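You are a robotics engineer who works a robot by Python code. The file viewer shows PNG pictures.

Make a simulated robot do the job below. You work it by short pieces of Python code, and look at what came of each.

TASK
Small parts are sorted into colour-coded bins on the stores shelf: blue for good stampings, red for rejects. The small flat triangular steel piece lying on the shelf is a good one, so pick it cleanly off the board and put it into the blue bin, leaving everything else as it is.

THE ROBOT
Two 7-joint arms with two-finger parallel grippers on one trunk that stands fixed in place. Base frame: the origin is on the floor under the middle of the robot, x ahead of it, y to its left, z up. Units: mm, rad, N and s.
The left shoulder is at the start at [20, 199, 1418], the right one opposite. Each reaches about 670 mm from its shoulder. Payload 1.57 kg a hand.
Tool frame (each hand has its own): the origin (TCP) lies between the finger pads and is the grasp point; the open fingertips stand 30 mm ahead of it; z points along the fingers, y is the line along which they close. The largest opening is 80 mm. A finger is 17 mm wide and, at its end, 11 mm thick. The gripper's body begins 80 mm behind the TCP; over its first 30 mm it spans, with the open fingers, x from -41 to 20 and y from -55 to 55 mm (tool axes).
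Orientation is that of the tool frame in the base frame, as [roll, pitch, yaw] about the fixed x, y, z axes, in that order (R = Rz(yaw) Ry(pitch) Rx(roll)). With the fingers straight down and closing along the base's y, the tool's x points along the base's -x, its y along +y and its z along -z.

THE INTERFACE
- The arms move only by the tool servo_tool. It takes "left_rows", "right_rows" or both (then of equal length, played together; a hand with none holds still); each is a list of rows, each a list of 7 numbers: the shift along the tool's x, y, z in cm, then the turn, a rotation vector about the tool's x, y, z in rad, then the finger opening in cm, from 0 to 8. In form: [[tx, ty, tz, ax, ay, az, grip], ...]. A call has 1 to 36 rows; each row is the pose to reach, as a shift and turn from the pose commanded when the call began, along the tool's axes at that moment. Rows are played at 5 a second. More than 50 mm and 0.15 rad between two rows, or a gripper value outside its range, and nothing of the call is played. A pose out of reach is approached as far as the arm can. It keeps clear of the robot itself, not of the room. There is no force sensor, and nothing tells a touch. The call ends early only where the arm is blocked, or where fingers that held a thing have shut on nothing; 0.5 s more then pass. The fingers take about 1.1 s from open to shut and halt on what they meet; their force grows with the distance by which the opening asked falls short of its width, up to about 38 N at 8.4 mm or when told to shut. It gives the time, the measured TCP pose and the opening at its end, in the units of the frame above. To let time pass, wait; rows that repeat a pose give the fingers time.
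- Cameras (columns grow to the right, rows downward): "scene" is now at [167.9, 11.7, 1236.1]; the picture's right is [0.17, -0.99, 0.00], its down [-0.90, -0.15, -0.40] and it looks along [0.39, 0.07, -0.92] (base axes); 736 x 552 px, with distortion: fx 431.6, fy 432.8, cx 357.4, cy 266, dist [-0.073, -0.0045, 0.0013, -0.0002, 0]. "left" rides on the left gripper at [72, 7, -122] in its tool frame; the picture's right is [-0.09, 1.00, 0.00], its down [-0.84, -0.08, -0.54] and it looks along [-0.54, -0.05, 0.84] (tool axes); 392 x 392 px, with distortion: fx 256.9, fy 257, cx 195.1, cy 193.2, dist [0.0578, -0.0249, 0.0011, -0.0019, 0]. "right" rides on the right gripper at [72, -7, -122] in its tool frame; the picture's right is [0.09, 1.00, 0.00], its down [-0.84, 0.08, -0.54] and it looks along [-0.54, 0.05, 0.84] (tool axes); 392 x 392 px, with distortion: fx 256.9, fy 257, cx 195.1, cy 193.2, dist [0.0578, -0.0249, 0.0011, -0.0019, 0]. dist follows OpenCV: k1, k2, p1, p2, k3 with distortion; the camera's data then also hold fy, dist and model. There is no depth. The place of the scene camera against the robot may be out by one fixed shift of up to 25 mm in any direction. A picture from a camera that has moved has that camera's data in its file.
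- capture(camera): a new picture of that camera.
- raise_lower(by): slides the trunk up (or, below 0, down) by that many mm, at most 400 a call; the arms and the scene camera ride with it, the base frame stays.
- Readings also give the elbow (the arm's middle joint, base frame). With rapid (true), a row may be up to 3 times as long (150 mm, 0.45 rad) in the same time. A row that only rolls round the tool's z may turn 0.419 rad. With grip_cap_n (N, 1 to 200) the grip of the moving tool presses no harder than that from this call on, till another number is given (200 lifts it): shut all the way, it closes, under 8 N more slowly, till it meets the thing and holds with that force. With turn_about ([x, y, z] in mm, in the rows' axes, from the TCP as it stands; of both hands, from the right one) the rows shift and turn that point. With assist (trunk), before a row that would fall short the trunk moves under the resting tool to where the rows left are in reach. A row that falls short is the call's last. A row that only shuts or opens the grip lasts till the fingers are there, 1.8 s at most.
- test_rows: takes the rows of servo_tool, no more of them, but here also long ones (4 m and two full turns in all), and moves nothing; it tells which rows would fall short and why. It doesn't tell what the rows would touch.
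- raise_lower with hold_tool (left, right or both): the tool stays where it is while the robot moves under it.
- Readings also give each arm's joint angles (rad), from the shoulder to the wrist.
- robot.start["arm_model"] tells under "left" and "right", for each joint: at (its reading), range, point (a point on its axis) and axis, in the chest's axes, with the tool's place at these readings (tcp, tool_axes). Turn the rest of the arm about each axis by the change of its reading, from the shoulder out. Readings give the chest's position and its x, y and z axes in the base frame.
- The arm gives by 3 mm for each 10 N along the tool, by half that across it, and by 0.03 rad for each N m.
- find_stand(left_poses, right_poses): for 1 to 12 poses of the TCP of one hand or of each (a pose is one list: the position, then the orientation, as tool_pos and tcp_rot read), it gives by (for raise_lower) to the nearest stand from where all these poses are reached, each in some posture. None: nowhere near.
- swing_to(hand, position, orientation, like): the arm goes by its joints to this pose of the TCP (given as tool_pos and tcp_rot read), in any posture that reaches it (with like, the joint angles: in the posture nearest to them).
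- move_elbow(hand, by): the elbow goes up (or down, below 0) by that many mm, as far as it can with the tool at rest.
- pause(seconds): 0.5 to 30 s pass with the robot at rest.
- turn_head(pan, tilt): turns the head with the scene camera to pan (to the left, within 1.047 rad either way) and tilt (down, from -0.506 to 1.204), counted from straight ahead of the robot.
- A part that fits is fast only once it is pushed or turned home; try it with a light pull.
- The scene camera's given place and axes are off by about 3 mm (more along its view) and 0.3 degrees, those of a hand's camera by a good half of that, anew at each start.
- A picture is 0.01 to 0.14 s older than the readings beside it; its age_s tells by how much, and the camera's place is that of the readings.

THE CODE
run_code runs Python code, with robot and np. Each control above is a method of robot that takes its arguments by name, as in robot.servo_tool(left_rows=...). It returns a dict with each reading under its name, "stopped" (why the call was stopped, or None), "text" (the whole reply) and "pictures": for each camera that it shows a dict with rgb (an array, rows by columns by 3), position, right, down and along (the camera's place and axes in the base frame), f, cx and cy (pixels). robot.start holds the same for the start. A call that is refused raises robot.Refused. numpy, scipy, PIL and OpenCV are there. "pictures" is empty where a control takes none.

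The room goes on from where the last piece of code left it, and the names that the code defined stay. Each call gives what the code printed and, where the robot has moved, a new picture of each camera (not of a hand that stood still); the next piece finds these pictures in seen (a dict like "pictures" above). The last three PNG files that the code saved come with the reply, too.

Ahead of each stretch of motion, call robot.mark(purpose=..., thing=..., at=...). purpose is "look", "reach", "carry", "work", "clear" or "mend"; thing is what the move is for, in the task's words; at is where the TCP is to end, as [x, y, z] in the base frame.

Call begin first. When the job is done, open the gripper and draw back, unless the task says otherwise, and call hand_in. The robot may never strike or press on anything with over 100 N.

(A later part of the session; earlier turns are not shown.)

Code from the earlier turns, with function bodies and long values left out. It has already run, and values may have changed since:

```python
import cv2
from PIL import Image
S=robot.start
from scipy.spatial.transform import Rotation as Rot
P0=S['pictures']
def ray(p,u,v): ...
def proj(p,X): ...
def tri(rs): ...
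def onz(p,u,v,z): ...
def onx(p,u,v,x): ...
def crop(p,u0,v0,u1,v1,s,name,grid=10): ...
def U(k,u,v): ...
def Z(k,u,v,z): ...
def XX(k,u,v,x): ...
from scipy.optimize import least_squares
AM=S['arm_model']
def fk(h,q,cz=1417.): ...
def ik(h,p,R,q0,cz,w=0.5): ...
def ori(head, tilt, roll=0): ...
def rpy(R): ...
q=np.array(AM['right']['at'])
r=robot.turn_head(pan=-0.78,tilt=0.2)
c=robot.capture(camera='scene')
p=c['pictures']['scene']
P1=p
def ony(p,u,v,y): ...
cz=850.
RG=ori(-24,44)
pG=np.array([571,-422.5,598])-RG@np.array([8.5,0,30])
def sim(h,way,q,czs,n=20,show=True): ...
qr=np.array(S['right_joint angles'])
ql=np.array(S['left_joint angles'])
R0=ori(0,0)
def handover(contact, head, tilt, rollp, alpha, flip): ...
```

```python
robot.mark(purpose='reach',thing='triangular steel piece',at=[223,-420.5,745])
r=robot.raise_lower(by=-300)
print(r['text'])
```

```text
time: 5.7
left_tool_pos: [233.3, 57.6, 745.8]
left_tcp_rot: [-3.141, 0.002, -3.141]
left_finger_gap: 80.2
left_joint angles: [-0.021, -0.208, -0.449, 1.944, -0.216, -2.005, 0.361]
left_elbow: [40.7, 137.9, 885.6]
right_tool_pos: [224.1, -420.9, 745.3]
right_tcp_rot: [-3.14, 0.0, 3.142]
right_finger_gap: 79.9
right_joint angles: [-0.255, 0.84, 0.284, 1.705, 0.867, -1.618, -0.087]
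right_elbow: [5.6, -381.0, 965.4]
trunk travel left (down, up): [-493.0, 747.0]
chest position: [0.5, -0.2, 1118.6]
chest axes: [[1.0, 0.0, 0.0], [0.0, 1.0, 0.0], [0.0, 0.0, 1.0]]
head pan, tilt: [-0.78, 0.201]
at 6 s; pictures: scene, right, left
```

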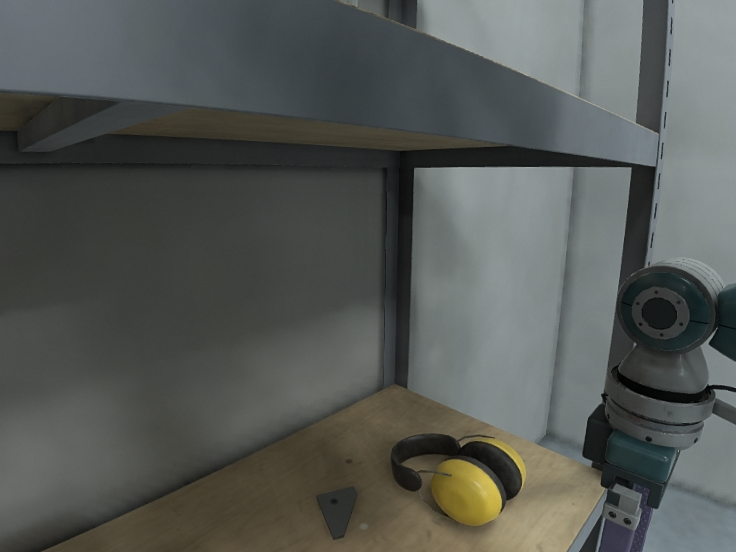

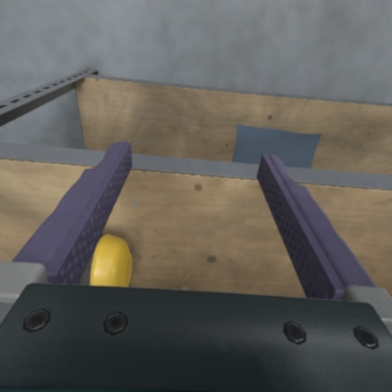

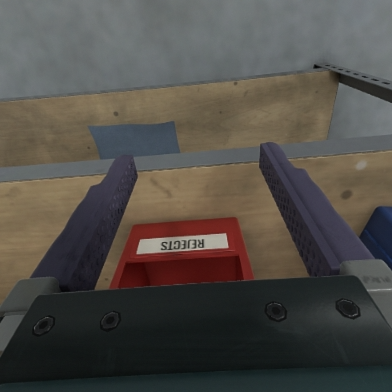

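```python
P2=dict(seen)
st=r
from scipy.interpolate import CubicSpline, PchipInterpolator
from scipy.spatial.transform import RotationSpline
def pose(st,h): return np.array(st[h+'_tool_pos'],float),Rot.from_euler('xyz',st[h+'_tcp_rot']).as_matrix()
def path(way,n,ts=None):
    # way: list of (p,R,grip mm); smooth spline, eased
    ts=np.linspace(0,1,len(way)) if ts is None else np.array(ts,float)
    u=np.linspace(0,1,n+1)[1:];s=u*u*(3-2*u)
    P=CubicSpline(ts,np.array([w[0] for w in way],float),bc_type='natural')(s)
    Rz=way[0][1]
    rv=CubicSpline(ts,np.array([Rot.from_matrix(Rz.T@w[1]).as_rotvec() for w in way]),bc_type='natural')(s)
    g=np.interp(s,ts,[w[2] for w in way])
    return [(P[i],Rz@Rot.from_rotvec(rv[i]).as_matrix(),g[i]) for i in range(n)]
def rows(p0,R0,pp):
    out=[[*map(float,R0.T@(p-p0)/10),*map(float,Rot.from_matrix(R0.T@R).as_rotvec()),float(np.clip(g/10,0,8))] for p,R,g in pp]
    L=[(p0,R0,0)]+pp
    print('max step',round(max(np.linalg.norm(L[i+1][0]-L[i][0]) for i in range(len(pp))),1),round(max(Rot.from_matrix(L[i][1].T@L[i+1][1]).magnitude() for i in range(len(pp))),3))
    return out
def boxpts(x,y,z,n=4): return np.array([[a,b,c] for a in np.linspace(*x,n) for b in np.linspace(*y,n) for c in np.linspace(*z,n)])
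def handpts(g=80):
    return np.vstack([boxpts((-8.5,8.5),(g/2,g/2+11),(0,30),3),boxpts((-8.5,8.5),(-g/2-11,-g/2),(0,30),3),
      boxpts((-8.5,8.5),(g/2,g/2+16),(-80,0),5),boxpts((-8.5,8.5),(-g/2-16,-g/2),(-80,0),5),
      boxpts((-41,20),(-55,55),(-115,-80)),boxpts((-38,38),(-38,38),(-240,-115)),boxpts((50,100),(-30,30),(-155,-105))])
def dbox(X,lo,hi): return np.linalg.norm(np.maximum(np.maximum(np.array(lo)-X,X-np.array(hi)),0),axis=1).min()
OBS=dict(red=([370,-47,598],[612,108,730]),upper=([296,-750,1046],[745,450,1095]),board=([296,-750,550],[745,450,598]),muffs=([365,-690,598],[590,-490,700]),postL=([295,405,0],[340,450,2000]),blue=([370,235,598],[625,420,730]))
def clear(pp):
    X=np.vstack([handpts(g)@R.T+p for p,R,g in pp])
    return {k:round(float(dbox(X,*b))) for k,b in OBS.items()}
print('muffs',tri([U('scene',1407,570),ray(P2['scene'],414,483)]),onz(P2['scene'],392,462,610),onz(P2['scene'],465,500,650))
print('piece',[onz(P2['scene'],u,v,601) for u,v in [(317,496),(354,486),(357,492),(343,537),(333,539)]])
RG=ori(-24,45)
pR,RR,pL,RL=handover(np.array([520,-190,770.]),5,45,25,55,1)
pW=pL-110*RL[:,2]+[0,0,15]
print(pW)
pl,Rl=pose(st,'left');pr,Rr=pose(st,'right')
def slerp(A,B,s): return A@Rot.from_rotvec(s*Rot.from_matrix(A.T@B).as_rotvec()).as_matrix()
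n=16
ppl=path([(pl,Rl,80),((pl+pW)/2+[-5,10,15],slerp(Rl,RL,.5),52),(pW,RL,24)],n)
pPre=np.array([440,-364,745.])
ppr=path([(pr,Rr,80),(pPre,RG,74)],n)
rl=rows(pl,Rl,ppl);rr=rows(pr,Rr,ppr)
print(clear(ppl),clear(ppr))
print(robot.test_rows(left_rows=rl,right_rows=rr)['text'])
```

```text
muffs (array([ 493.5, -498.2,  623.3]), [1.3, 1.3]) [ 556.6 -527.   610. ] [ 408.5 -491.4  650. ]
piece [array([ 588.8, -404.8,  601. ]), array([ 567.3, -456.1,  601. ]), array([ 555.4, -450.4,  601. ]), array([ 510.1, -381.2,  601. ]), array([ 516.4, -370.2,  601. ])]
[398.807 -93.267 836.516]
max step 22.7 0.256
max step 20.8 0.083
{'red': 51, 'upper': 57, 'board': 130, 'muffs': 389, 'postL': 295, 'blue': 174} {'red': 236, 'upper': 63, 'board': 114, 'muffs': 55, 'postL': 655, 'blue': 508}
left hand would fall short: row 6, 7, 8, 9, 10, 11, 12, 13, 14, 15, 16 (row 6: the arm would meet the robot's body; short by 18.0 mm and 0.209 rad; another posture of the arm reaches the last pose; with assist the robot looks for a place from which the rows are in reach)
at 6 s; pictures: scene
```

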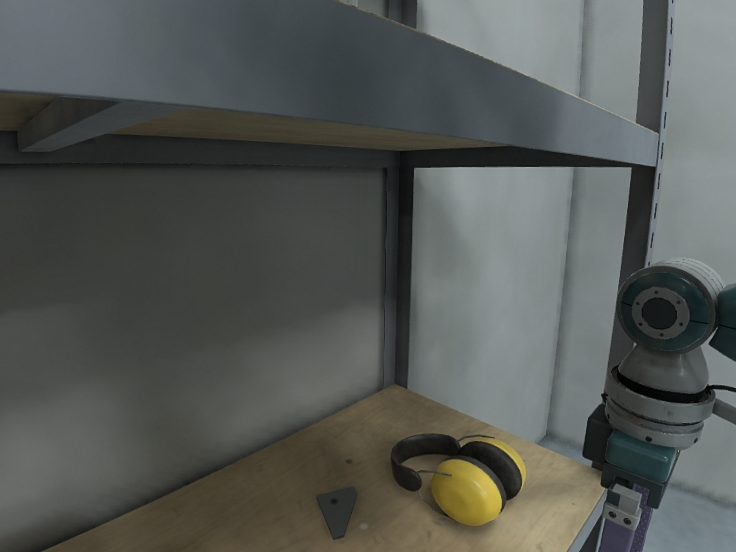

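```python
from scipy.spatial import cKDTree
dz=np.array([0,0,1118.6-840])
def T(h,L):
    p0,R0=pose(st,h)
    rw=[[*map(float,R0.T@(p-p0)/10),*map(float,Rot.from_matrix(R0.T@R).as_rotvec()),3.] for p,R in L]
    try: return robot.test_rows(**{h+'_rows':rw})['text']
    except robot.Refused as e: return 'REF '+str(e)
for flip,head,rollp,alpha in [(-1,5,25,60),(-1,12,25,60),(-1,12,0,60),(-1,12,45,60),(1,12,25,55),(1,12,0,55),(1,12,-20,55)]:
    pR,RR,pL,RL=handover(np.array([520,-180,770.]),head,45,rollp,alpha,flip)
    d=cKDTree(handpts(56)[304:]@RR.T+pR).query(handpts(24)@RL.T+pL)[0].min()
    print('---',flip,head,rollp,alpha,'gap',round(d),'rot',round(Rot.from_matrix(Rl.T@RL).magnitude(),2),RL[:,2],clear([(pL,RL,24)]))
    pW=np.array([390,40,810.]);RW=slerp(ori(-15,65),RL,.4)
    print(T('left',[(pW,RW),(pW+dz,RW),(pL-50*RL[:,2]+dz,RL),(pL+dz,RL),(np.array([460,330,790.])+dz,ori(-10,45)),(np.array([490,325,650.])+dz,ori(-10,28))]))
    print(T('right',[(pPre,RG),(pPre+dz,RG),(np.array([557,-417,625])+dz,RG),(np.array([550,-414,665])+dz,RG),(pR+dz,RR)]))
```

```text
--- -1 5 25 60 gap 41 rot 1.26 [ 0.567 -0.738 -0.366] {'red': 42, 'upper': 132, 'board': 152, 'muffs': 310, 'postL': 350, 'blue': 213}
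left hand would fall short: row 2, 3, 5 (row 2: the arm would meet the robot's body; short by 37.0 mm and 0.0 rad; another posture of the arm reaches the last pose; with assist the robot looks for a place from which the rows are in reach)
every row is in reach
--- -1 12 25 60 gap 41 rot 1.3 [ 0.652 -0.664 -0.366] {'red': 45, 'upper': 132, 'board': 152, 'muffs': 306, 'postL': 370, 'blue': 233}
left hand would fall short: row 2, 3, 5 (row 2: the arm would meet the robot's body; short by 33.0 mm and 0.0 rad; another posture of the arm reaches the last pose; with assist the robot looks for a place from which the rows are in reach)
every row is in reach
--- -1 12 0 60 gap 41 rot 1.7 [ 0.669 -0.743  0.   ] {'red': 1, 'upper': 220, 'board': 118, 'muffs': 305, 'postL': 362, 'blue': 195}
left hand would fall short: row 2, 3 (row 2: the arm would meet the robot's body; short by 12.0 mm and 0.0 rad; another posture of the arm reaches the last pose; with assist the robot looks for a place from which the rows are in reach)
every row is in reach
--- -1 12 45 60 gap 41 rot 1.0 [ 0.616 -0.495 -0.612] {'red': 85, 'upper': 66, 'board': 157, 'muffs': 298, 'postL': 410, 'blue': 308}
left hand would fall short: row 2, 5 (row 2: the arm would meet the robot's body; short by 37.0 mm and 0.0 rad; another posture of the arm reaches the last pose; with assist the robot looks for a place from which the rows are in reach)
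every row is in reach
--- 1 12 25 55 gap 39 rot 2.65 [ 0.715 -0.607 -0.346] {'red': 48, 'upper': 136, 'board': 152, 'muffs': 305, 'postL': 383, 'blue': 246}
left hand would fall short: row 5, 6 (row 5: the arm would meet the robot's body; short by 214.0 mm and 0.96 rad; another posture of the arm reaches the last pose; with assist the robot looks for a place from which the rows are in reach)
every row is in reach
--- 1 12 0 55 gap 39 rot 2.57 [ 0.731 -0.682  0.   ] {'red': 4, 'upper': 220, 'board': 118, 'muffs': 305, 'postL': 376, 'blue': 213}
left hand would fall short: row 5, 6 (row 5: the arm would meet the robot's body; short by 172.0 mm and 0.698 rad; another posture of the arm reaches the last pose; with assist the robot looks for a place from which the rows are in reach)
every row is in reach
--- 1 12 -20 55 gap 39 rot 2.53 [ 0.721 -0.634  0.28 ] {'red': 0, 'upper': 247, 'board': 53, 'muffs': 298, 'postL': 377, 'blue': 214}
left hand would fall short: row 5, 6 (row 5: the arm would meet the robot's body; short by 133.0 mm and 0.506 rad; another posture of the arm reaches the last pose; with assist the robot looks for a place from which the rows are in reach)
every row is in reach
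at 6 s; pictures: scene
```

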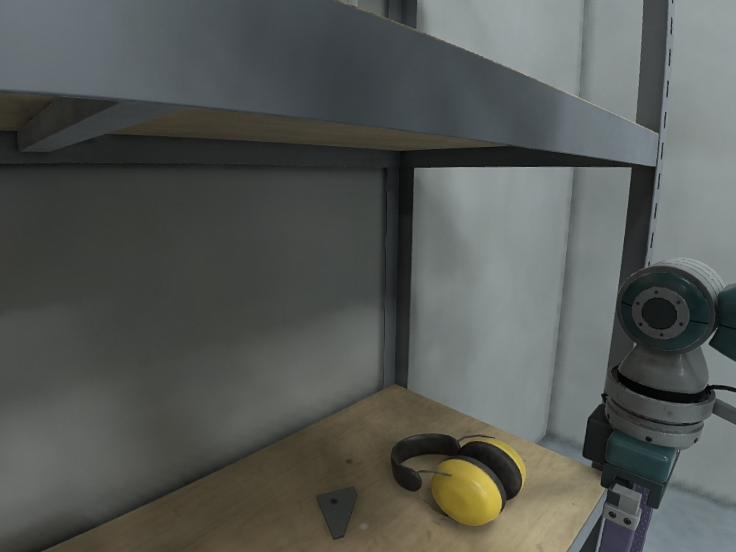

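```python
for c,head,rollp,alpha in [([540,-175,760.],12,35,60),([550,-160,770.],12,40,60),([530,-185,755.],15,40,60)]:
  pR,RR,pL,RL=handover(np.array(c),head,45,rollp,alpha,-1)
  print('---',c,pL,RL[:,2],clear([(pL,RL,24),(pL-50*RL[:,2],RL,24)]),clear([(pR,RR,56)]))
  for pW in [np.array([450,60,815.]),np.array([430,120,815.])]:
    RW=slerp(ori(-15,65),RL,.4)
    print(pW,T('left',[(pW,RW),(pW+dz,RW),(pL-50*RL[:,2]+dz,RL),(pL+dz,RL),(np.array([490,80,830.])+dz,slerp(RL,ori(-10,50),.6)),(np.array([470,330,790.])+dz,ori(-10,45)),(np.array([490,325,650.])+dz,ori(-10,28))]))
  print(T('right',[(pPre,RG),(pPre+dz,RG),(np.array([557,-417,625])+dz,RG),(np.array([550,-414,665])+dz,RG),(pR+dz,RR)]))
```

```text
--- [540, -175, 760.0] [ 489.1   -161.591  778.425] [ 0.637 -0.59  -0.497] {'red': 55, 'upper': 81, 'board': 144, 'muffs': 304, 'postL': 352, 'blue': 254} {'red': 110, 'upper': 81, 'board': 140, 'muffs': 222, 'postL': 582, 'blue': 382}
[450.  60. 815.] every row is in reach
[430. 120. 815.] left hand would fall short: row 2, 3, 4, 5, 6, 7 (row 2: the arm would meet the robot's body; short by 46.0 mm and 0.0 rad; another posture of the arm reaches the last pose; with assist the robot looks for a place from which the rows are in reach)
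every row is in reach
--- [550, -160, 770.0] [ 499.453 -148.25   790.42 ] [ 0.627 -0.545 -0.557] {'red': 66, 'upper': 53, 'board': 155, 'muffs': 319, 'postL': 350, 'blue': 266} {'red': 106, 'upper': 80, 'board': 147, 'muffs': 232, 'postL': 573, 'blue': 372}
[450.  60. 815.] every row is in reach
[430. 120. 815.] left hand would fall short: row 2, 3, 4, 5, 6, 7 (row 2: the arm would meet the robot's body; short by 49.0 mm and 0.0 rad; another posture of the arm reaches the last pose; with assist the robot looks for a place from which the rows are in reach)
every row is in reach
--- [530, -185, 755.0] [ 478.907 -175.912  775.42 ] [ 0.655 -0.511 -0.557] {'red': 68, 'upper': 68, 'board': 140, 'muffs': 289, 'postL': 386, 'blue': 289} {'red': 120, 'upper': 95, 'board': 132, 'muffs': 198, 'postL': 590, 'blue': 394}
[450.  60. 815.] left hand would fall short: row 6 (row 6: the arm would meet the robot's body; short by 179.0 mm and 0.279 rad; another posture of the arm reaches the last pose; with assist the robot looks for a place from which the rows are in reach)
[430. 120. 815.] left hand would fall short: row 2, 3, 4, 5, 6, 7 (row 2: the arm would meet the robot's body; short by 49.0 mm and 0.0 rad; another posture of the arm reaches the last pose; with assist the robot looks for a place from which the rows are in reach)
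every row is in reach
at 6 s; pictures: scene
```

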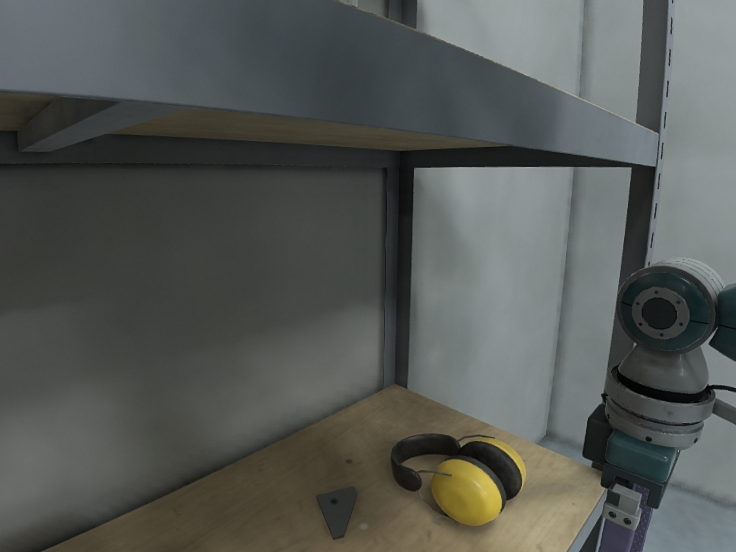

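```python
pR,RR,pL,RL=handover(np.array([540,-175,760.]),12,45,35,60,-1)
for cz in [830,860,890]:
    dz=np.array([0,0,1118.6-cz])
    for th in [40,43,45]:
        R=ori(-24,th);p=np.array([572,-424,598])-R@np.array([8.5,0,30])
        print(cz,th,T('right',[(pPre,R),(pPre+dz,R),(p+dz,R),(pR+dz,RR)]))
dz=np.array([0,0,1118.6-860])
for pW,s in [(np.array([480,20,815.]),.5),(np.array([490,-20,815.]),.6),(np.array([480,60,815.]),.4)]:
    RW=slerp(ori(-15,65),RL,s)
    print(pW,T('left',[(pW,RW),(pW+dz,RW),(pL-50*RL[:,2]+dz,RL),(pL+dz,RL),(np.array([510,80,830.])+dz,slerp(RL,ori(-10,50),.6)),(np.array([480,330,790.])+dz,ori(-10,45)),(np.array([490,325,650.])+dz,ori(-10,28))]))
    ppl=path([(pl,Rl,80),((pl+pW)/2+[-5,0,10],slerp(Rl,RW,.5),52),(pW,RW,24)],n)
    rl=rows(pl,Rl,ppl);print(clear(ppl),robot.test_rows(left_rows=rl,right_rows=rr)['text'])
```

```text
830 40 every row is in reach
830 43 every row is in reach
830 45 right hand would fall short: row 2 (row 2: the arm would meet the robot's body; short by 9.0 mm and 0.0 rad; another posture of the arm reaches the last pose; with assist the robot looks for a place from which the rows are in reach)
860 40 every row is in reach
860 43 every row is in reach
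860 45 every row is in reach
890 40 every row is in reach
890 43 every row is in reach
890 45 every row is in reach
[480.  20. 815.] every row is in reach
max step 24.3 0.096
{'red': 25, 'upper': 24, 'board': 129, 'muffs': 487, 'postL': 245, 'blue': 158} every row is in reach
[490. -20. 815.] every row is in reach
max step 25.9 0.096
{'red': 22, 'upper': 20, 'board': 129, 'muffs': 448, 'postL': 273, 'blue': 167} every row is in reach
[480.  60. 815.] every row is in reach
max step 24.0 0.097
{'red': 25, 'upper': 29, 'board': 129, 'muffs': 507, 'postL': 215, 'blue': 134} every row is in reach
at 6 s; pictures: scene
```

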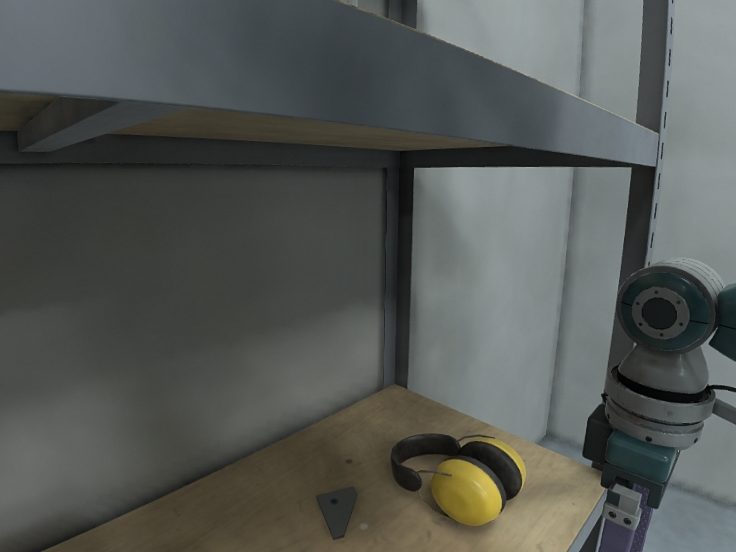

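```python
pW=np.array([485,10,812.]);RW=slerp(ori(-15,68),RL,.5)
pPre=np.array([455,-371,725.]);RG=ori(-24,43)
n=15
ppl=path([(pl,Rl,80),((pl+pW)/2+[-5,0,12],slerp(Rl,RW,.62),52),(pW,RW,24)],n)
ppr=path([(pr,Rr,80),((pr+pPre)/2+[0,10,0],slerp(Rr,RG,.5),78),(pPre,RG,76)],n)
rl=rows(pl,Rl,ppl);rr=rows(pr,Rr,ppr)
cl,cr=clear(ppl),clear(ppr);print(cl,cr)
t=robot.test_rows(left_rows=rl,right_rows=rr)['text'];print(t)
if 'every row' in t and min(cl.values())>=28 and min(cr.values())>=28:
    robot.mark(purpose='reach',thing='triangular steel piece',at=[float(x) for x in pPre])
    st=robot.servo_tool(left_rows=rl,right_rows=rr);print(st['text'])
```

```text
max step 26.4 0.12
max step 23.7 0.085
{'red': 24, 'upper': 49, 'board': 128, 'muffs': 477, 'postL': 253, 'blue': 160} {'red': 237, 'upper': 66, 'board': 99, 'muffs': 54, 'postL': 663, 'blue': 512}
every row is in reach
at 6 s; pictures: scene
```

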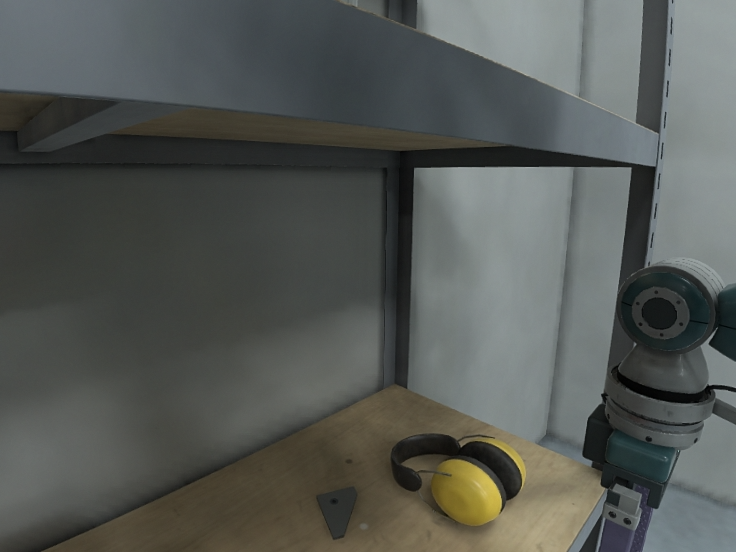

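```python
pW=np.array([485,10,820.])
ppl=path([(pl,Rl,80),((pl+pW)/2+[-8,0,22],slerp(Rl,RW,.62),52),(pW,RW,24)],n)
rl=rows(pl,Rl,ppl)
cl=clear(ppl);print(cl,clear(ppl[-1:]))
t=robot.test_rows(left_rows=rl,right_rows=rr)['text'];print(t)
if 'every row' in t and min(cl.values())>=28:
    robot.mark(purpose='reach',thing='triangular steel piece',at=[float(x) for x in pPre])
    st=robot.servo_tool(left_rows=rl,right_rows=rr);print(st['text'])
```

```text
max step 26.6 0.12
{'red': 38, 'upper': 39, 'board': 130, 'muffs': 478, 'postL': 253, 'blue': 163} {'red': 58, 'upper': 61, 'board': 188, 'muffs': 478, 'postL': 255, 'blue': 174}
every row is in reach
time: 9.3
left_tool_pos: [486.0, 11.6, 820.1]
left_tcp_rot: [-2.364, 0.8, -2.676]
left_finger_gap: 23.9
left_joint angles: [0.286, -0.18, -0.223, 1.473, 0.183, -0.775, 0.269]
left_elbow: [110.4, 150.3, 900.3]
right_tool_pos: [455.1, -373.7, 725.2]
right_tcp_rot: [3.137, 0.751, 2.719]
right_finger_gap: 77.0
right_joint angles: [0.278, 0.354, -0.003, 1.243, 0.058, -0.833, 0.426]
right_elbow: [106.7, -282.8, 910.5]
left joints allow a turn about the tool's z of: [6.109, -0.175]
right joints allow a turn about the tool's z of: [5.236, -5.236]
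trunk travel left (down, up): [-493.0, 747.0]
chest position: [0.5, -0.2, 1118.8]
chest axes: [[1.0, 0.0, -0.0001], [0.0, 1.0, 0.0], [0.0001, 0.0, 1.0]]
head pan, tilt: [-0.78, 0.201]
at 9 s; pictures: scene, right, left
```

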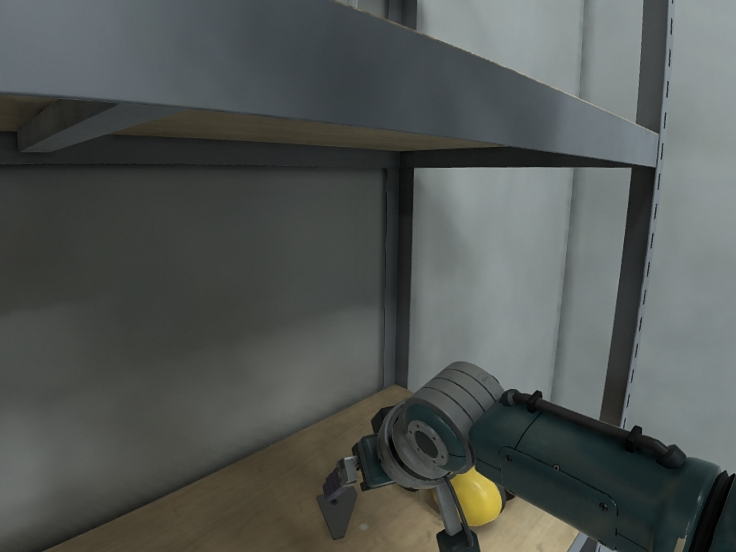

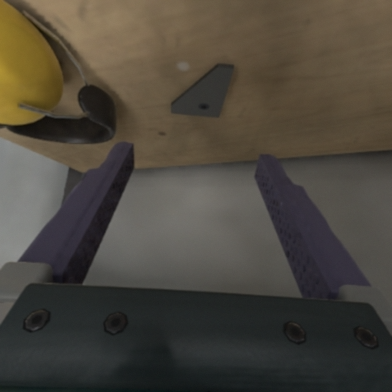

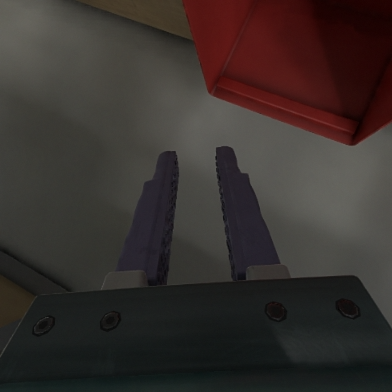

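```python
P3=dict(seen);st3=st
robot.mark(purpose='reach',thing='triangular steel piece',at=[float(x) for x in pPre])
st=robot.raise_lower(by=-240,hold_tool='both');print(st['text'])
```

```text
time: 13.4
left_tool_pos: [486.0, 11.7, 820.5]
left_tcp_rot: [-2.366, 0.799, -2.677]
left_finger_gap: 23.9
left_joint angles: [0.806, -0.321, -0.159, 1.813, 0.063, -1.625, 0.449]
left_elbow: [201.2, 114.9, 742.0]
right_tool_pos: [455.6, -372.5, 724.7]
right_tcp_rot: [3.137, 0.751, 2.719]
right_finger_gap: 77.0
right_joint angles: [0.627, 0.524, 0.045, 1.812, 0.248, -1.738, 0.354]
right_elbow: [164.8, -319.4, 727.8]
trunk travel left (down, up): [-253.0, 987.0]
chest position: [-0.3, -0.0, 877.8]
chest axes: [[1.0, 0.0, 0.0], [0.0, 1.0, 0.0001], [0.0, -0.0001, 1.0]]
head pan, tilt: [-0.78, 0.201]
at 13 s; pictures: scene
```

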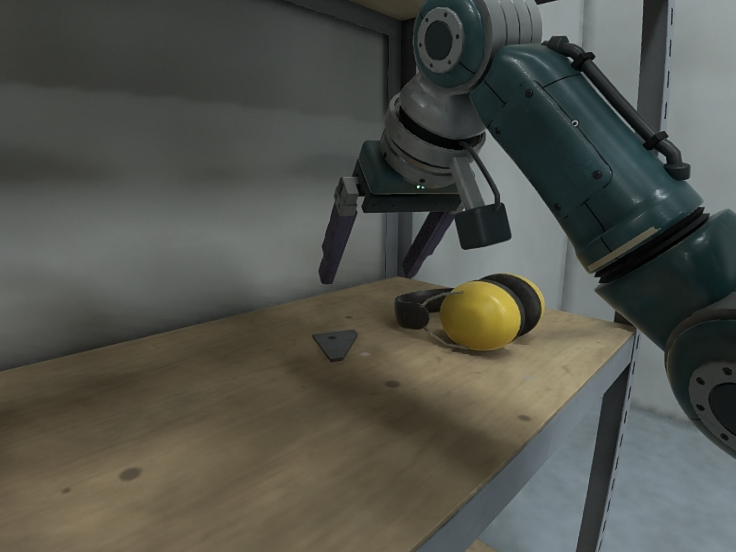

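```python
def cap(cam,k=6):
    L=[robot.capture(camera=cam)['pictures'][cam] for i in range(k)]
    p=dict(L[-1]);p['rgb']=np.mean([np.array(l['rgb'],float) for l in L],0);return p
def crop2(p,u0,v0,u1,v1,s,name,gain=1.6,marks=None,grid=10):
    q=dict(p);q['rgb']=np.clip(np.array(p['rgb'],float)*gain,0,255)
    im=crop(q,u0,v0,u1,v1,s,None,grid)
    if marks is not None:
        for u,v in marks: cv2.circle(im,(int((u-u0+.5)*s),int((v-v0+.5)*s)),2,(255,0,0),-1)
    Image.fromarray(im).save(name)
P4={k:cap(k) for k in ['scene','right']};st4=st
for k in P4: print({a:b for a,b in P4[k].items() if a!='rgb'})
crop2(P4['scene'],305,310,375,370,14,'a.png')
crop2(P4['right'],155,55,245,140,11,'b.png')
crop2(P4['scene'],305,170,465,295,7,'c.png',gain=2.2)
```

```text
{'position': array([183.5, -82.7, 793.6]), 'right': array([-0.704, -0.711, -0.   ]), 'down': array([-0.142,  0.141, -0.98 ]), 'along': array([ 0.696, -0.69 , -0.2  ]), 'f': 431.6, 'cx': 357.4, 'cy': 266.0, 'fy': 432.8, 'dist': array([-0.073, -0.004,  0.001, -0.   ,  0.   ]), 'model': 'radial', 'age_s': 0.099}
{'position': array([ 326.8, -323.5,  765.4]), 'right': array([ 0.344,  0.937, -0.061]), 'down': array([ 0.252, -0.029,  0.967]), 'along': array([ 0.905, -0.348, -0.246]), 'f': 256.9, 'cx': 195.1, 'cy': 193.2, 'fy': 257.0, 'dist': array([ 0.058, -0.025,  0.001, -0.002,  0.   ]), 'model': 'radial', 'age_s': 0.091}
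at 13 s; pictures: a.png, b.png, c.png
```

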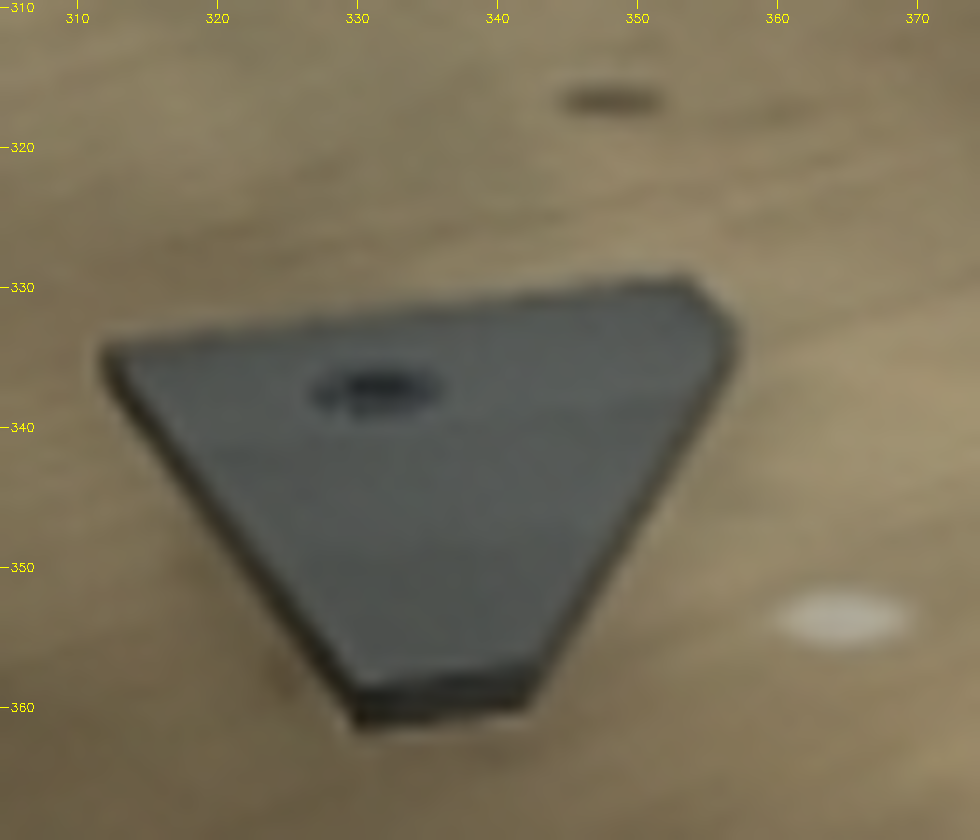

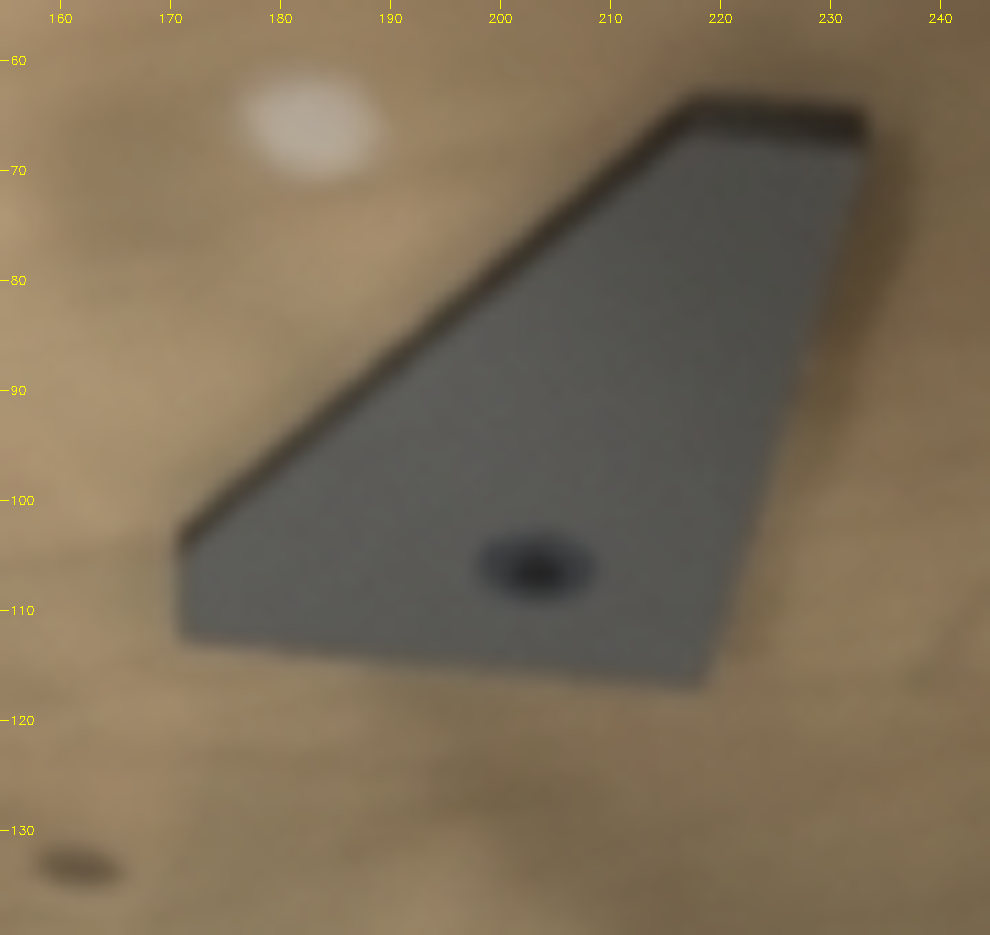

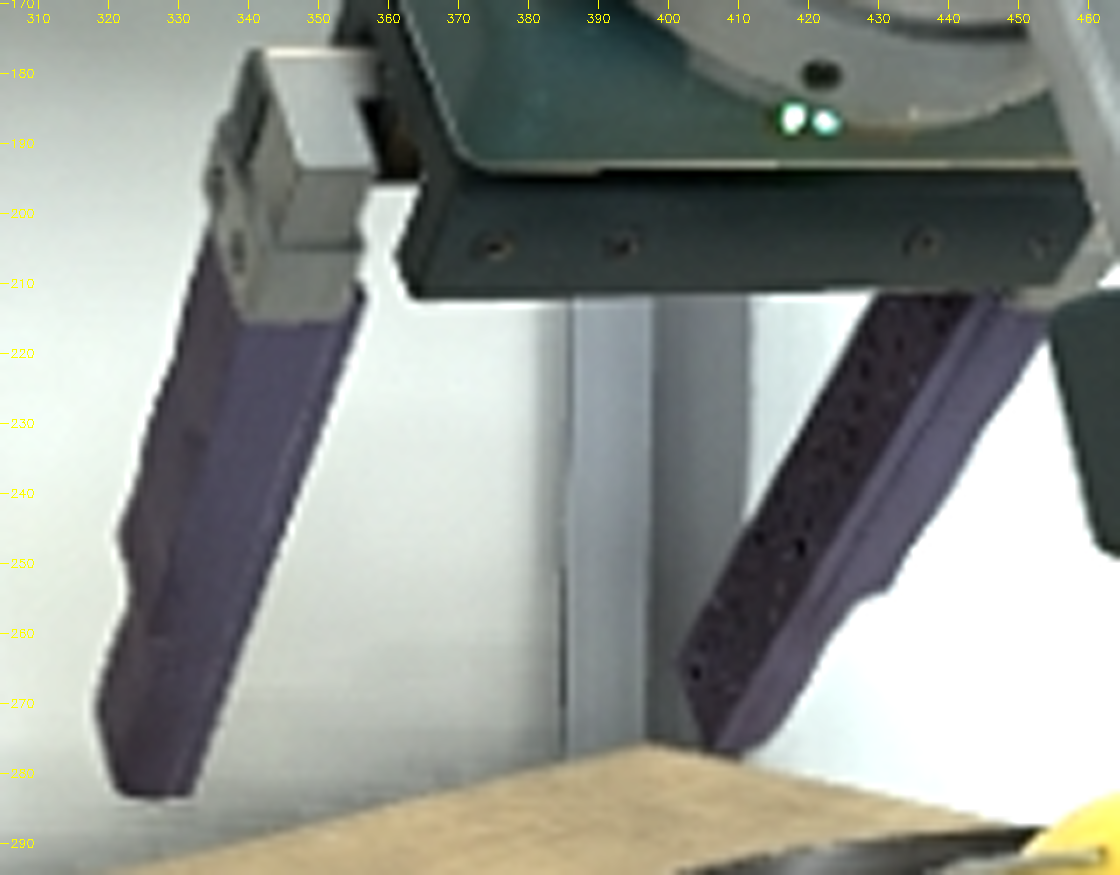

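```python
def blob(p,uv,rad,sign):
    g=np.array(p['rgb'],float).mean(2);u,v=uv
    for it in range(4):
        u0,v0=int(round(u)),int(round(v))
        if u0-rad<0 or v0-rad<0 or u0+rad>=g.shape[1] or v0+rad>=g.shape[0]: return None
        w=g[v0-rad:v0+rad+1,u0-rad:u0+rad+1];bg=np.median(np.r_[w[0],w[-1],w[:,0],w[:,-1]])
        d=sign*(w-bg);d=np.clip(d-0.4*d.max(),0,0.3*d.max())
        yy,xx=np.mgrid[-rad:rad+1,-rad:rad+1];u=u0+(d*xx).sum()/d.sum();v=v0+(d*yy).sum()/d.sum()
    return (round(float(u),2),round(float(v),2))
V={'s0':P0['scene'],'l0':P0['left'],'r0':P0['right'],'s2':P2['scene'],'r2':P2['right'],'s4':P4['scene'],'r4':P4['right']}
obs=[]
def addb(v,n,uv,rad,sg):
    b=blob(V[v],uv,rad,sg);obs.append((v,n,b));print(v,n,uv,b)
for v,uv,rad in [('s0',(643,277),6),('l0',(26,199),5),('r0',(189,189),4),('s2',(364,526),7),('s4',(365,354),7),('r4',(183,66),10)]: addb(v,'white',uv,rad,1)
for v,uv,rad in [('s0',(627,313),8),('l0',(27,175),6),('r0',(205,166),6),('r2',(211,259),8),('s4',(392,384),11)]: addb(v,'spot',uv,rad,-1)
for v,uv,rad in [('l0',(16,233),4),('r0',(158,220),4),('s2',(349,461),6),('s4',(348,317),6),('r4',(162,133),7)]: addb(v,'small',uv,rad,-1)
for v,uv,rad in [('s0',(651,393),6),('r0',(196,115),4),('r2',(198,187),7),('s4',(524,418),9)]: addb(v,'spotF',uv,rad,-1)
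for v,uv,rad in [('s0',(641,245),5),('l0',(34,217),4),('r0',(187,208),3),('s2',(334,502),5),('s4',(331,337),4),('r4',(203,106),7)]: addb(v,'hole',uv,rad,-1)
for nme,uv in zip('ABCDE',[(218.6,117.2),(170.6,112.9),(170.6,105.8),(217.3,66.2),(233.6,68.0)]): obs.append(('r4',nme,uv))
for nme,uv in zip('ABCDE',[(311.6,334.0),(353.6,329.0),(357.5,332.5),(342.8,357.0),(329.7,358.7)]): obs.append(('s4',nme,uv))
fobs=[] # (view, state, tool point, uv)
def corr(p,e):
    B=np.stack([p['right'],p['down'],p['along']],1);B2=B@Rot.from_rotvec(e[3:6]).as_matrix()
    q=dict(p);q['position']=p['position']+B@e[:3]+(e[6:9] if len(e)>6 else 0);q['right'],q['down'],q['along']=B2.T;return q
def model(x):
    zb,t=x[0],x[1];X={}
    for i,nm in enumerate(['white','spot','small','spotF']): X[nm]=np.r_[x[2+2*i:4+2*i],zb]
    X['hole']=np.r_[x[10:12],zb+t]
    A=np.r_[x[12:14],zb+t];h=x[14];a=-np.array([np.cos(h),np.sin(h),0]);b=np.array([np.sin(h),-np.cos(h),0])
    La,Lb,c1,c2=x[15:19]
    X.update(A=A,B=A+Lb*b,C=A+Lb*b+c1*a,D=A+La*a+c2*b,E=A+La*a)
    E={'r':x[19:25],'l':x[25:31],'s':x[31:40]}
    return X,E
def views(x):
    X,E=model(x);W={}
    for i,v in enumerate(V):
        W[v]=corr(corr(V[v],E[v[0]]),x[40+6*i:46+6*i])
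    return X,W
def res(x):
    X,W=views(x);E=model(x)[1];r=[]
    for v,nm,uv in obs: r+=list((proj(W[v],X[nm])[0]-uv)/0.35)
    for v,Xw,uv in fobs: r+=list((proj(W[v],Xw)[0]-uv)/0.7)
    for k in 'rl': r+=list(E[k][:3]/1.5)+list(E[k][3:]/0.003)
    r+=list(E['s'][:3]/3)+list(E['s'][3:6]/0.005)+list(E['s'][6:]/12)+[(x[1]-3.5)/0.2]
    r+=list((x[40:].reshape(-1,6)/[.3,.3,.3,.0008,.0008,.0008]).ravel())
    return np.array(r)
def fit():
    x0=np.r_[598,3.5,506,-410,436,-377,600,-480,315,-409,562,-410,590,-400,np.radians(-24),82,56,15,14,np.zeros(21+6*len(V))]
    f=least_squares(res,x0,x_scale='jac');sd=np.sqrt(np.diag(np.linalg.inv(f.jac.T@f.jac)))
    X,E=model(f.x);print('cost',f.cost,'zb',f.x[0],sd[0],'head',np.degrees(f.x[14]),'dims',f.x[15:19],'sdA',sd[12:14]);print(X);print(E)
    print([(o[0],o[1],(f.fun[2*i:2*i+2]*.35).round(1)) for i,o in enumerate(obs) if abs(f.fun[2*i:2*i+2]).max()>2]);print('finger res',f.fun[2*len(obs):2*len(obs)+2*len(fobs)]*.7)
    return f.x
xf=fit()
X,W=views(xf)
pr,Rr=pose(st,'right');g=st['right_finger_gap']
tips=np.array([[sx*8.5,sy*g/2,30] for sy in (1,-1) for sx in (1,-1)])@Rr.T+pr
print(proj(W['s4'],tips),proj(W['r4'],tips))
crop2(P4['scene'],310,250,430,295,9,'a.png',gain=2.2,marks=proj(W['s4'],tips))
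crop2(P4['right'],100,130,290,200,6,'b.png',gain=2.,marks=proj(W['r4'],tips))
```

```text
s0 white (643, 277) (642.47, 276.65)
l0 white (26, 199) (25.73, 199.04)
r0 white (189, 189) (188.85, 189.18)
s2 white (364, 526) (363.39, 526.13)
s4 white (365, 354) (364.71, 353.75)
r4 white (183, 66) (182.89, 66.16)
s0 spot (627, 313) (626.3, 313.18)
l0 spot (27, 175) (26.55, 174.98)
r0 spot (205, 166) (204.81, 166.51)
r2 spot (211, 259) (211.1, 258.91)
s4 spot (392, 384) (390.13, 387.02)
l0 small (16, 233) (15.79, 233.16)
r0 small (158, 220) (157.88, 220.31)
s2 small (349, 461) (348.43, 461.12)
s4 small (348, 317) (348.24, 316.64)
r4 small (162, 133) (161.58, 133.29)
s0 spotF (651, 393) (651.06, 392.85)
r0 spotF (196, 115) (196.31, 115.49)
r2 spotF (198, 187) (197.65, 187.09)
s4 spotF (524, 418) (523.85, 417.81)
s0 hole (641, 245) (640.67, 245.07)
l0 hole (34, 217) (34.66, 217.35)
r0 hole (187, 208) (187.17, 208.01)
s2 hole (334, 502) (333.84, 501.02)
s4 hole (331, 337) (331.43, 337.48)
r4 hole (203, 106) (203.36, 106.33)
cost 44.09123421447647 zb 598.1523538665955 1.497412966899239 head -24.365810835127416 dims [80.301 56.271 14.026 14.551] sdA [1.713 1.68 ]
{'white': array([ 505.933, -411.624,  598.152]), 'spot': array([ 435.895, -376.699,  598.152]), 'small': array([ 615.928, -489.766,  598.152]), 'spotF': array([ 315.117, -410.323,  598.152]), 'hole': array([ 563.328, -411.323,  601.951]), 'A': array([ 589.51 , -401.116,  601.951]), 'B': array([ 566.294, -452.375,  601.951]), 'C': array([ 553.518, -446.588,  601.951]), 'D': array([ 510.358, -381.242,  601.951]), 'E': array([ 516.361, -367.987,  601.951])}
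{'r': array([ 0.241,  0.169,  1.814,  0.003,  0.   , -0.003]), 'l': array([ 0.153, -0.122, -0.065, -0.001, -0.001,  0.001]), 's': array([ 1.233, -0.752, -1.393, -0.006, -0.001, -0.003,  1.79 ,  1.877,  3.786])}
[('s0', 'spot', array([-0.7,  0.1])), ('r2', 'spot', array([ 0.8, -0.2])), ('s4', 'spot', array([ 0.6, -2.2]))]
finger res []
[[331.121 283.636]
 [327.263 269.057]
 [403.836 277.473]
 [398.749 263.894]] [[257.649 153.235]
 [251.872 176.529]
 [135.912 142.05 ]
 [136.714 166.535]]
at 13 s; pictures: a.png, b.png
```

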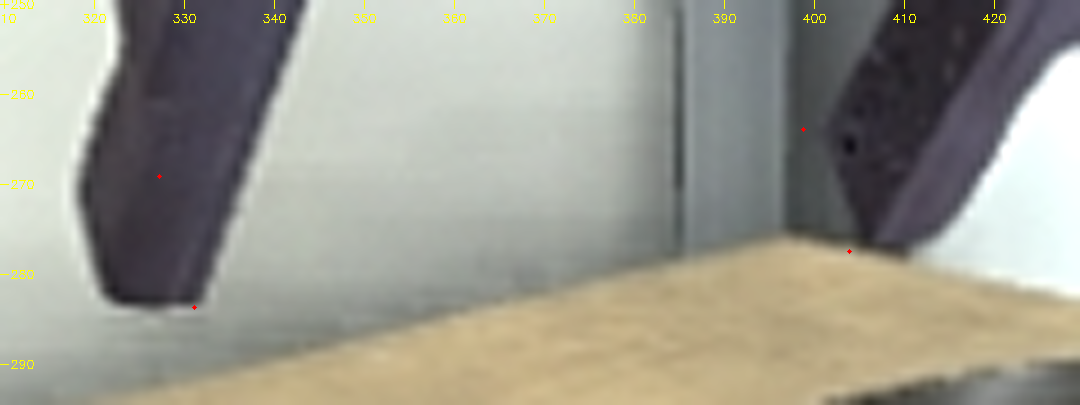

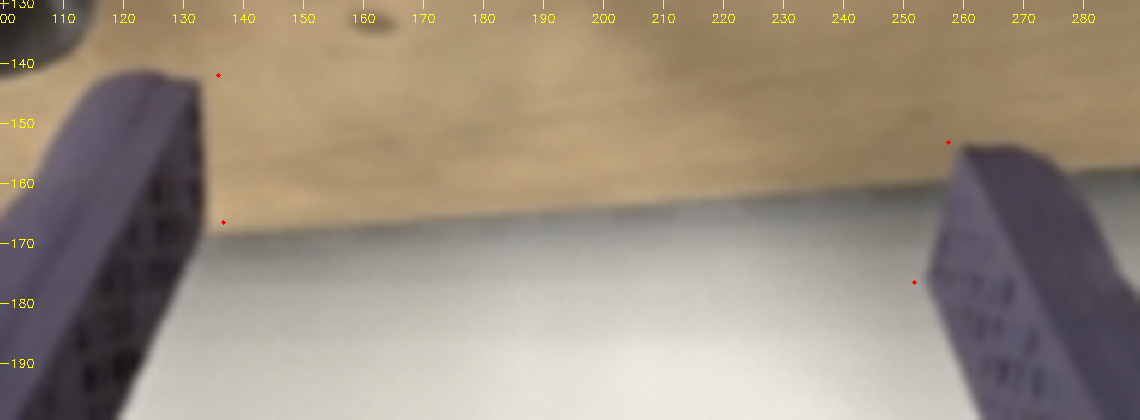

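```python
obs=[o for o in obs if o[:2]!=('s4','spot')]
def tipsw(st,h='right',extra=1.5):
    p,R=pose(st,h);g=st[h+'_finger_gap']
    return np.array([[sx*8.5,sy*(g/2+extra),29.5] for sy in (1,-1) for sx in (1,-1)])@R.T+p
tp=tipsw(st4)
fobs=[('s4',tp[0],(331.7,283.3)),('s4',tp[2],(406.3,277.3)),('s4',tp[3],(401.2,264.3)),('r4',tp[0],(259.7,153.8)),('r4',tp[1],(253.7,177)),('r4',tp[2],(133,142.7)),('r4',tp[3],(134,167))]
xf=fit();X,W=views(xf)
hd=np.degrees(xf[14]);RG=ori(hd,43)
a=(X['E']-X['A']);a/=np.linalg.norm(a)
con=(X['A']+X['B'])/2+7.5*a;con[2]=xf[0]
pG=con-RG@np.array([8.5,0,30]);print(con,pG)
pr,Rr=pose(st,'right')
pH=pG+[0,0,12]
ppr=path([(pr,Rr,77),(pH+[-28,12,40],RG,77),(pH,RG,77)],10,ts=[0,.65,1])
rr=rows(pr,Rr,ppr);print(clear(ppr))
t=robot.test_rows(right_rows=rr)['text'];print(t)
if 'every row' in t:
    robot.mark(purpose='reach',thing='triangular steel piece',at=[float(x) for x in pH])
    st=robot.servo_tool(right_rows=rr);print(st['text'])
```

```text
cost 8.533509786773209 zb 598.1725259687663 0.5739192070544672 head -24.452982990685513 dims [80.64  56.459 14.158 14.608] sdA [1.077 0.693]
{'white': array([ 506.361, -411.257,  598.173]), 'spot': array([ 436.918, -377.969,  598.173]), 'small': array([ 616.682, -489.868,  598.173]), 'spotF': array([ 315.047, -409.975,  598.173]), 'hole': array([ 564.238, -411.253,  601.763]), 'A': array([ 590.414, -400.827,  601.763]), 'B': array([ 567.043, -452.223,  601.763]), 'C': array([ 554.155, -446.362,  601.763]), 'D': array([ 510.961, -380.744,  601.763]), 'E': array([ 517.007, -367.447,  601.763])}
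{'r': array([ 0.518, -0.2  ,  1.611,  0.001, -0.001,  0.   ]), 'l': array([-0.014,  0.102, -0.065, -0.   , -0.   , -0.   ]), 's': array([-0.258,  1.079, -1.774, -0.004,  0.001, -0.005,  1.145,  3.688,  4.787])}
[]
finger res [-0.58  -0.116 -0.128 -0.233 -0.129 -0.71  -0.124 -0.178  0.05  -0.089 -0.201 -0.306 -0.14  -0.101]
[ 571.901 -423.42   598.173] [ 558.936 -417.524  625.91 ]
max step 21.4 0.002
{'red': 238, 'upper': 121, 'board': 12, 'muffs': 16, 'postL': 667, 'blue': 514}
every row is in reach
time: 15.6
left_tool_pos: [486.0, 11.6, 819.9]
left_tcp_rot: [-2.366, 0.799, -2.678]
left_finger_gap: 23.9
left_joint angles: [0.805, -0.321, -0.161, 1.813, 0.063, -1.623, 0.449]
left_elbow: [198.5, 118.1, 737.7]
right_tool_pos: [557.9, -416.0, 639.0]
right_tcp_rot: [3.14, 0.749, 2.71]
right_finger_gap: 77.0
right_joint angles: [0.974, 0.422, -0.086, 0.757, 0.169, -1.018, 0.206]
right_elbow: [217.9, -295.9, 775.8]
right joints allow a turn about the tool's z of: [3.316, -3.491]
trunk travel left (down, up): [-253.0, 987.0]
chest position: [-0.3, -0.1, 877.8]
chest axes: [[1.0, 0.0, 0.0], [0.0, 1.0, 0.0], [0.0, 0.0, 1.0]]
head pan, tilt: [-0.78, 0.201]
at 16 s; pictures: scene, right
```

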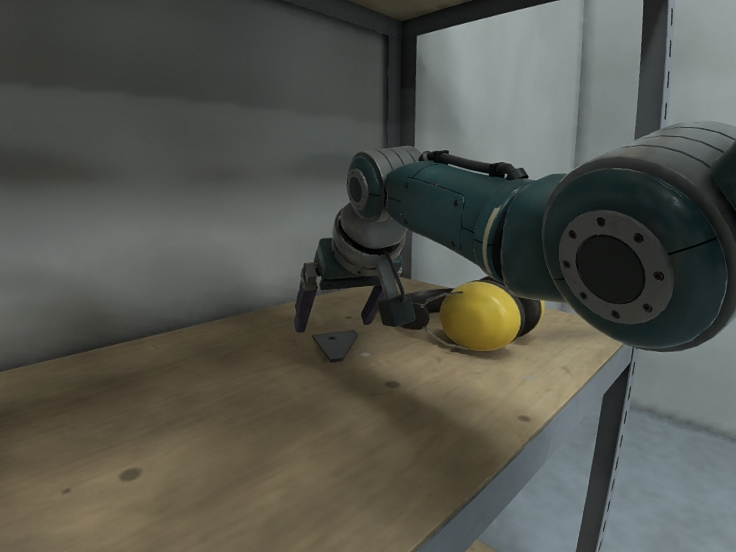

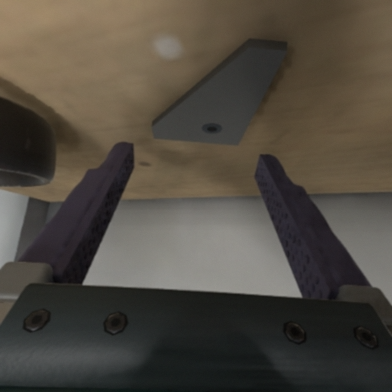

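```python
P5={k:cap(k) for k in ['scene','right']};st5=st
V['s5']=P5['scene'];V['r5']=P5['right']
X,W=views(np.r_[xf,np.zeros(12)])
tp=tipsw(st5)
M=np.vstack([[X[k] for k in 'ABCDE'],X['hole'],X['white'],tp])
print(proj(W['s5'],M),proj(W['r5'],M))
crop2(P5['scene'],285,300,385,370,11,'a.png',gain=1.8,marks=proj(W['s5'],M))
crop2(P5['right'],120,25,300,185,6,'b.png',gain=2.,marks=proj(W['r5'],M))
```

```text
[[311.746 334.481]
 [353.67  329.363]
 [357.416 332.981]
 [342.784 357.55 ]
 [330.135 359.369]
 [331.604 337.866]
 [364.97  354.078]
 [303.461 330.653]
 [300.997 318.596]
 [364.088 323.628]
 [360.787 312.242]] [[237.733 145.149]
 [153.354 137.917]
 [151.169 127.282]
 [248.48   46.172]
 [288.137  49.982]
 [211.386 128.271]
 [168.094  47.998]
 [260.753 154.946]
 [254.823 178.435]
 [132.47  143.834]
 [133.564 168.571]]
at 16 s; pictures: a.png, b.png
```

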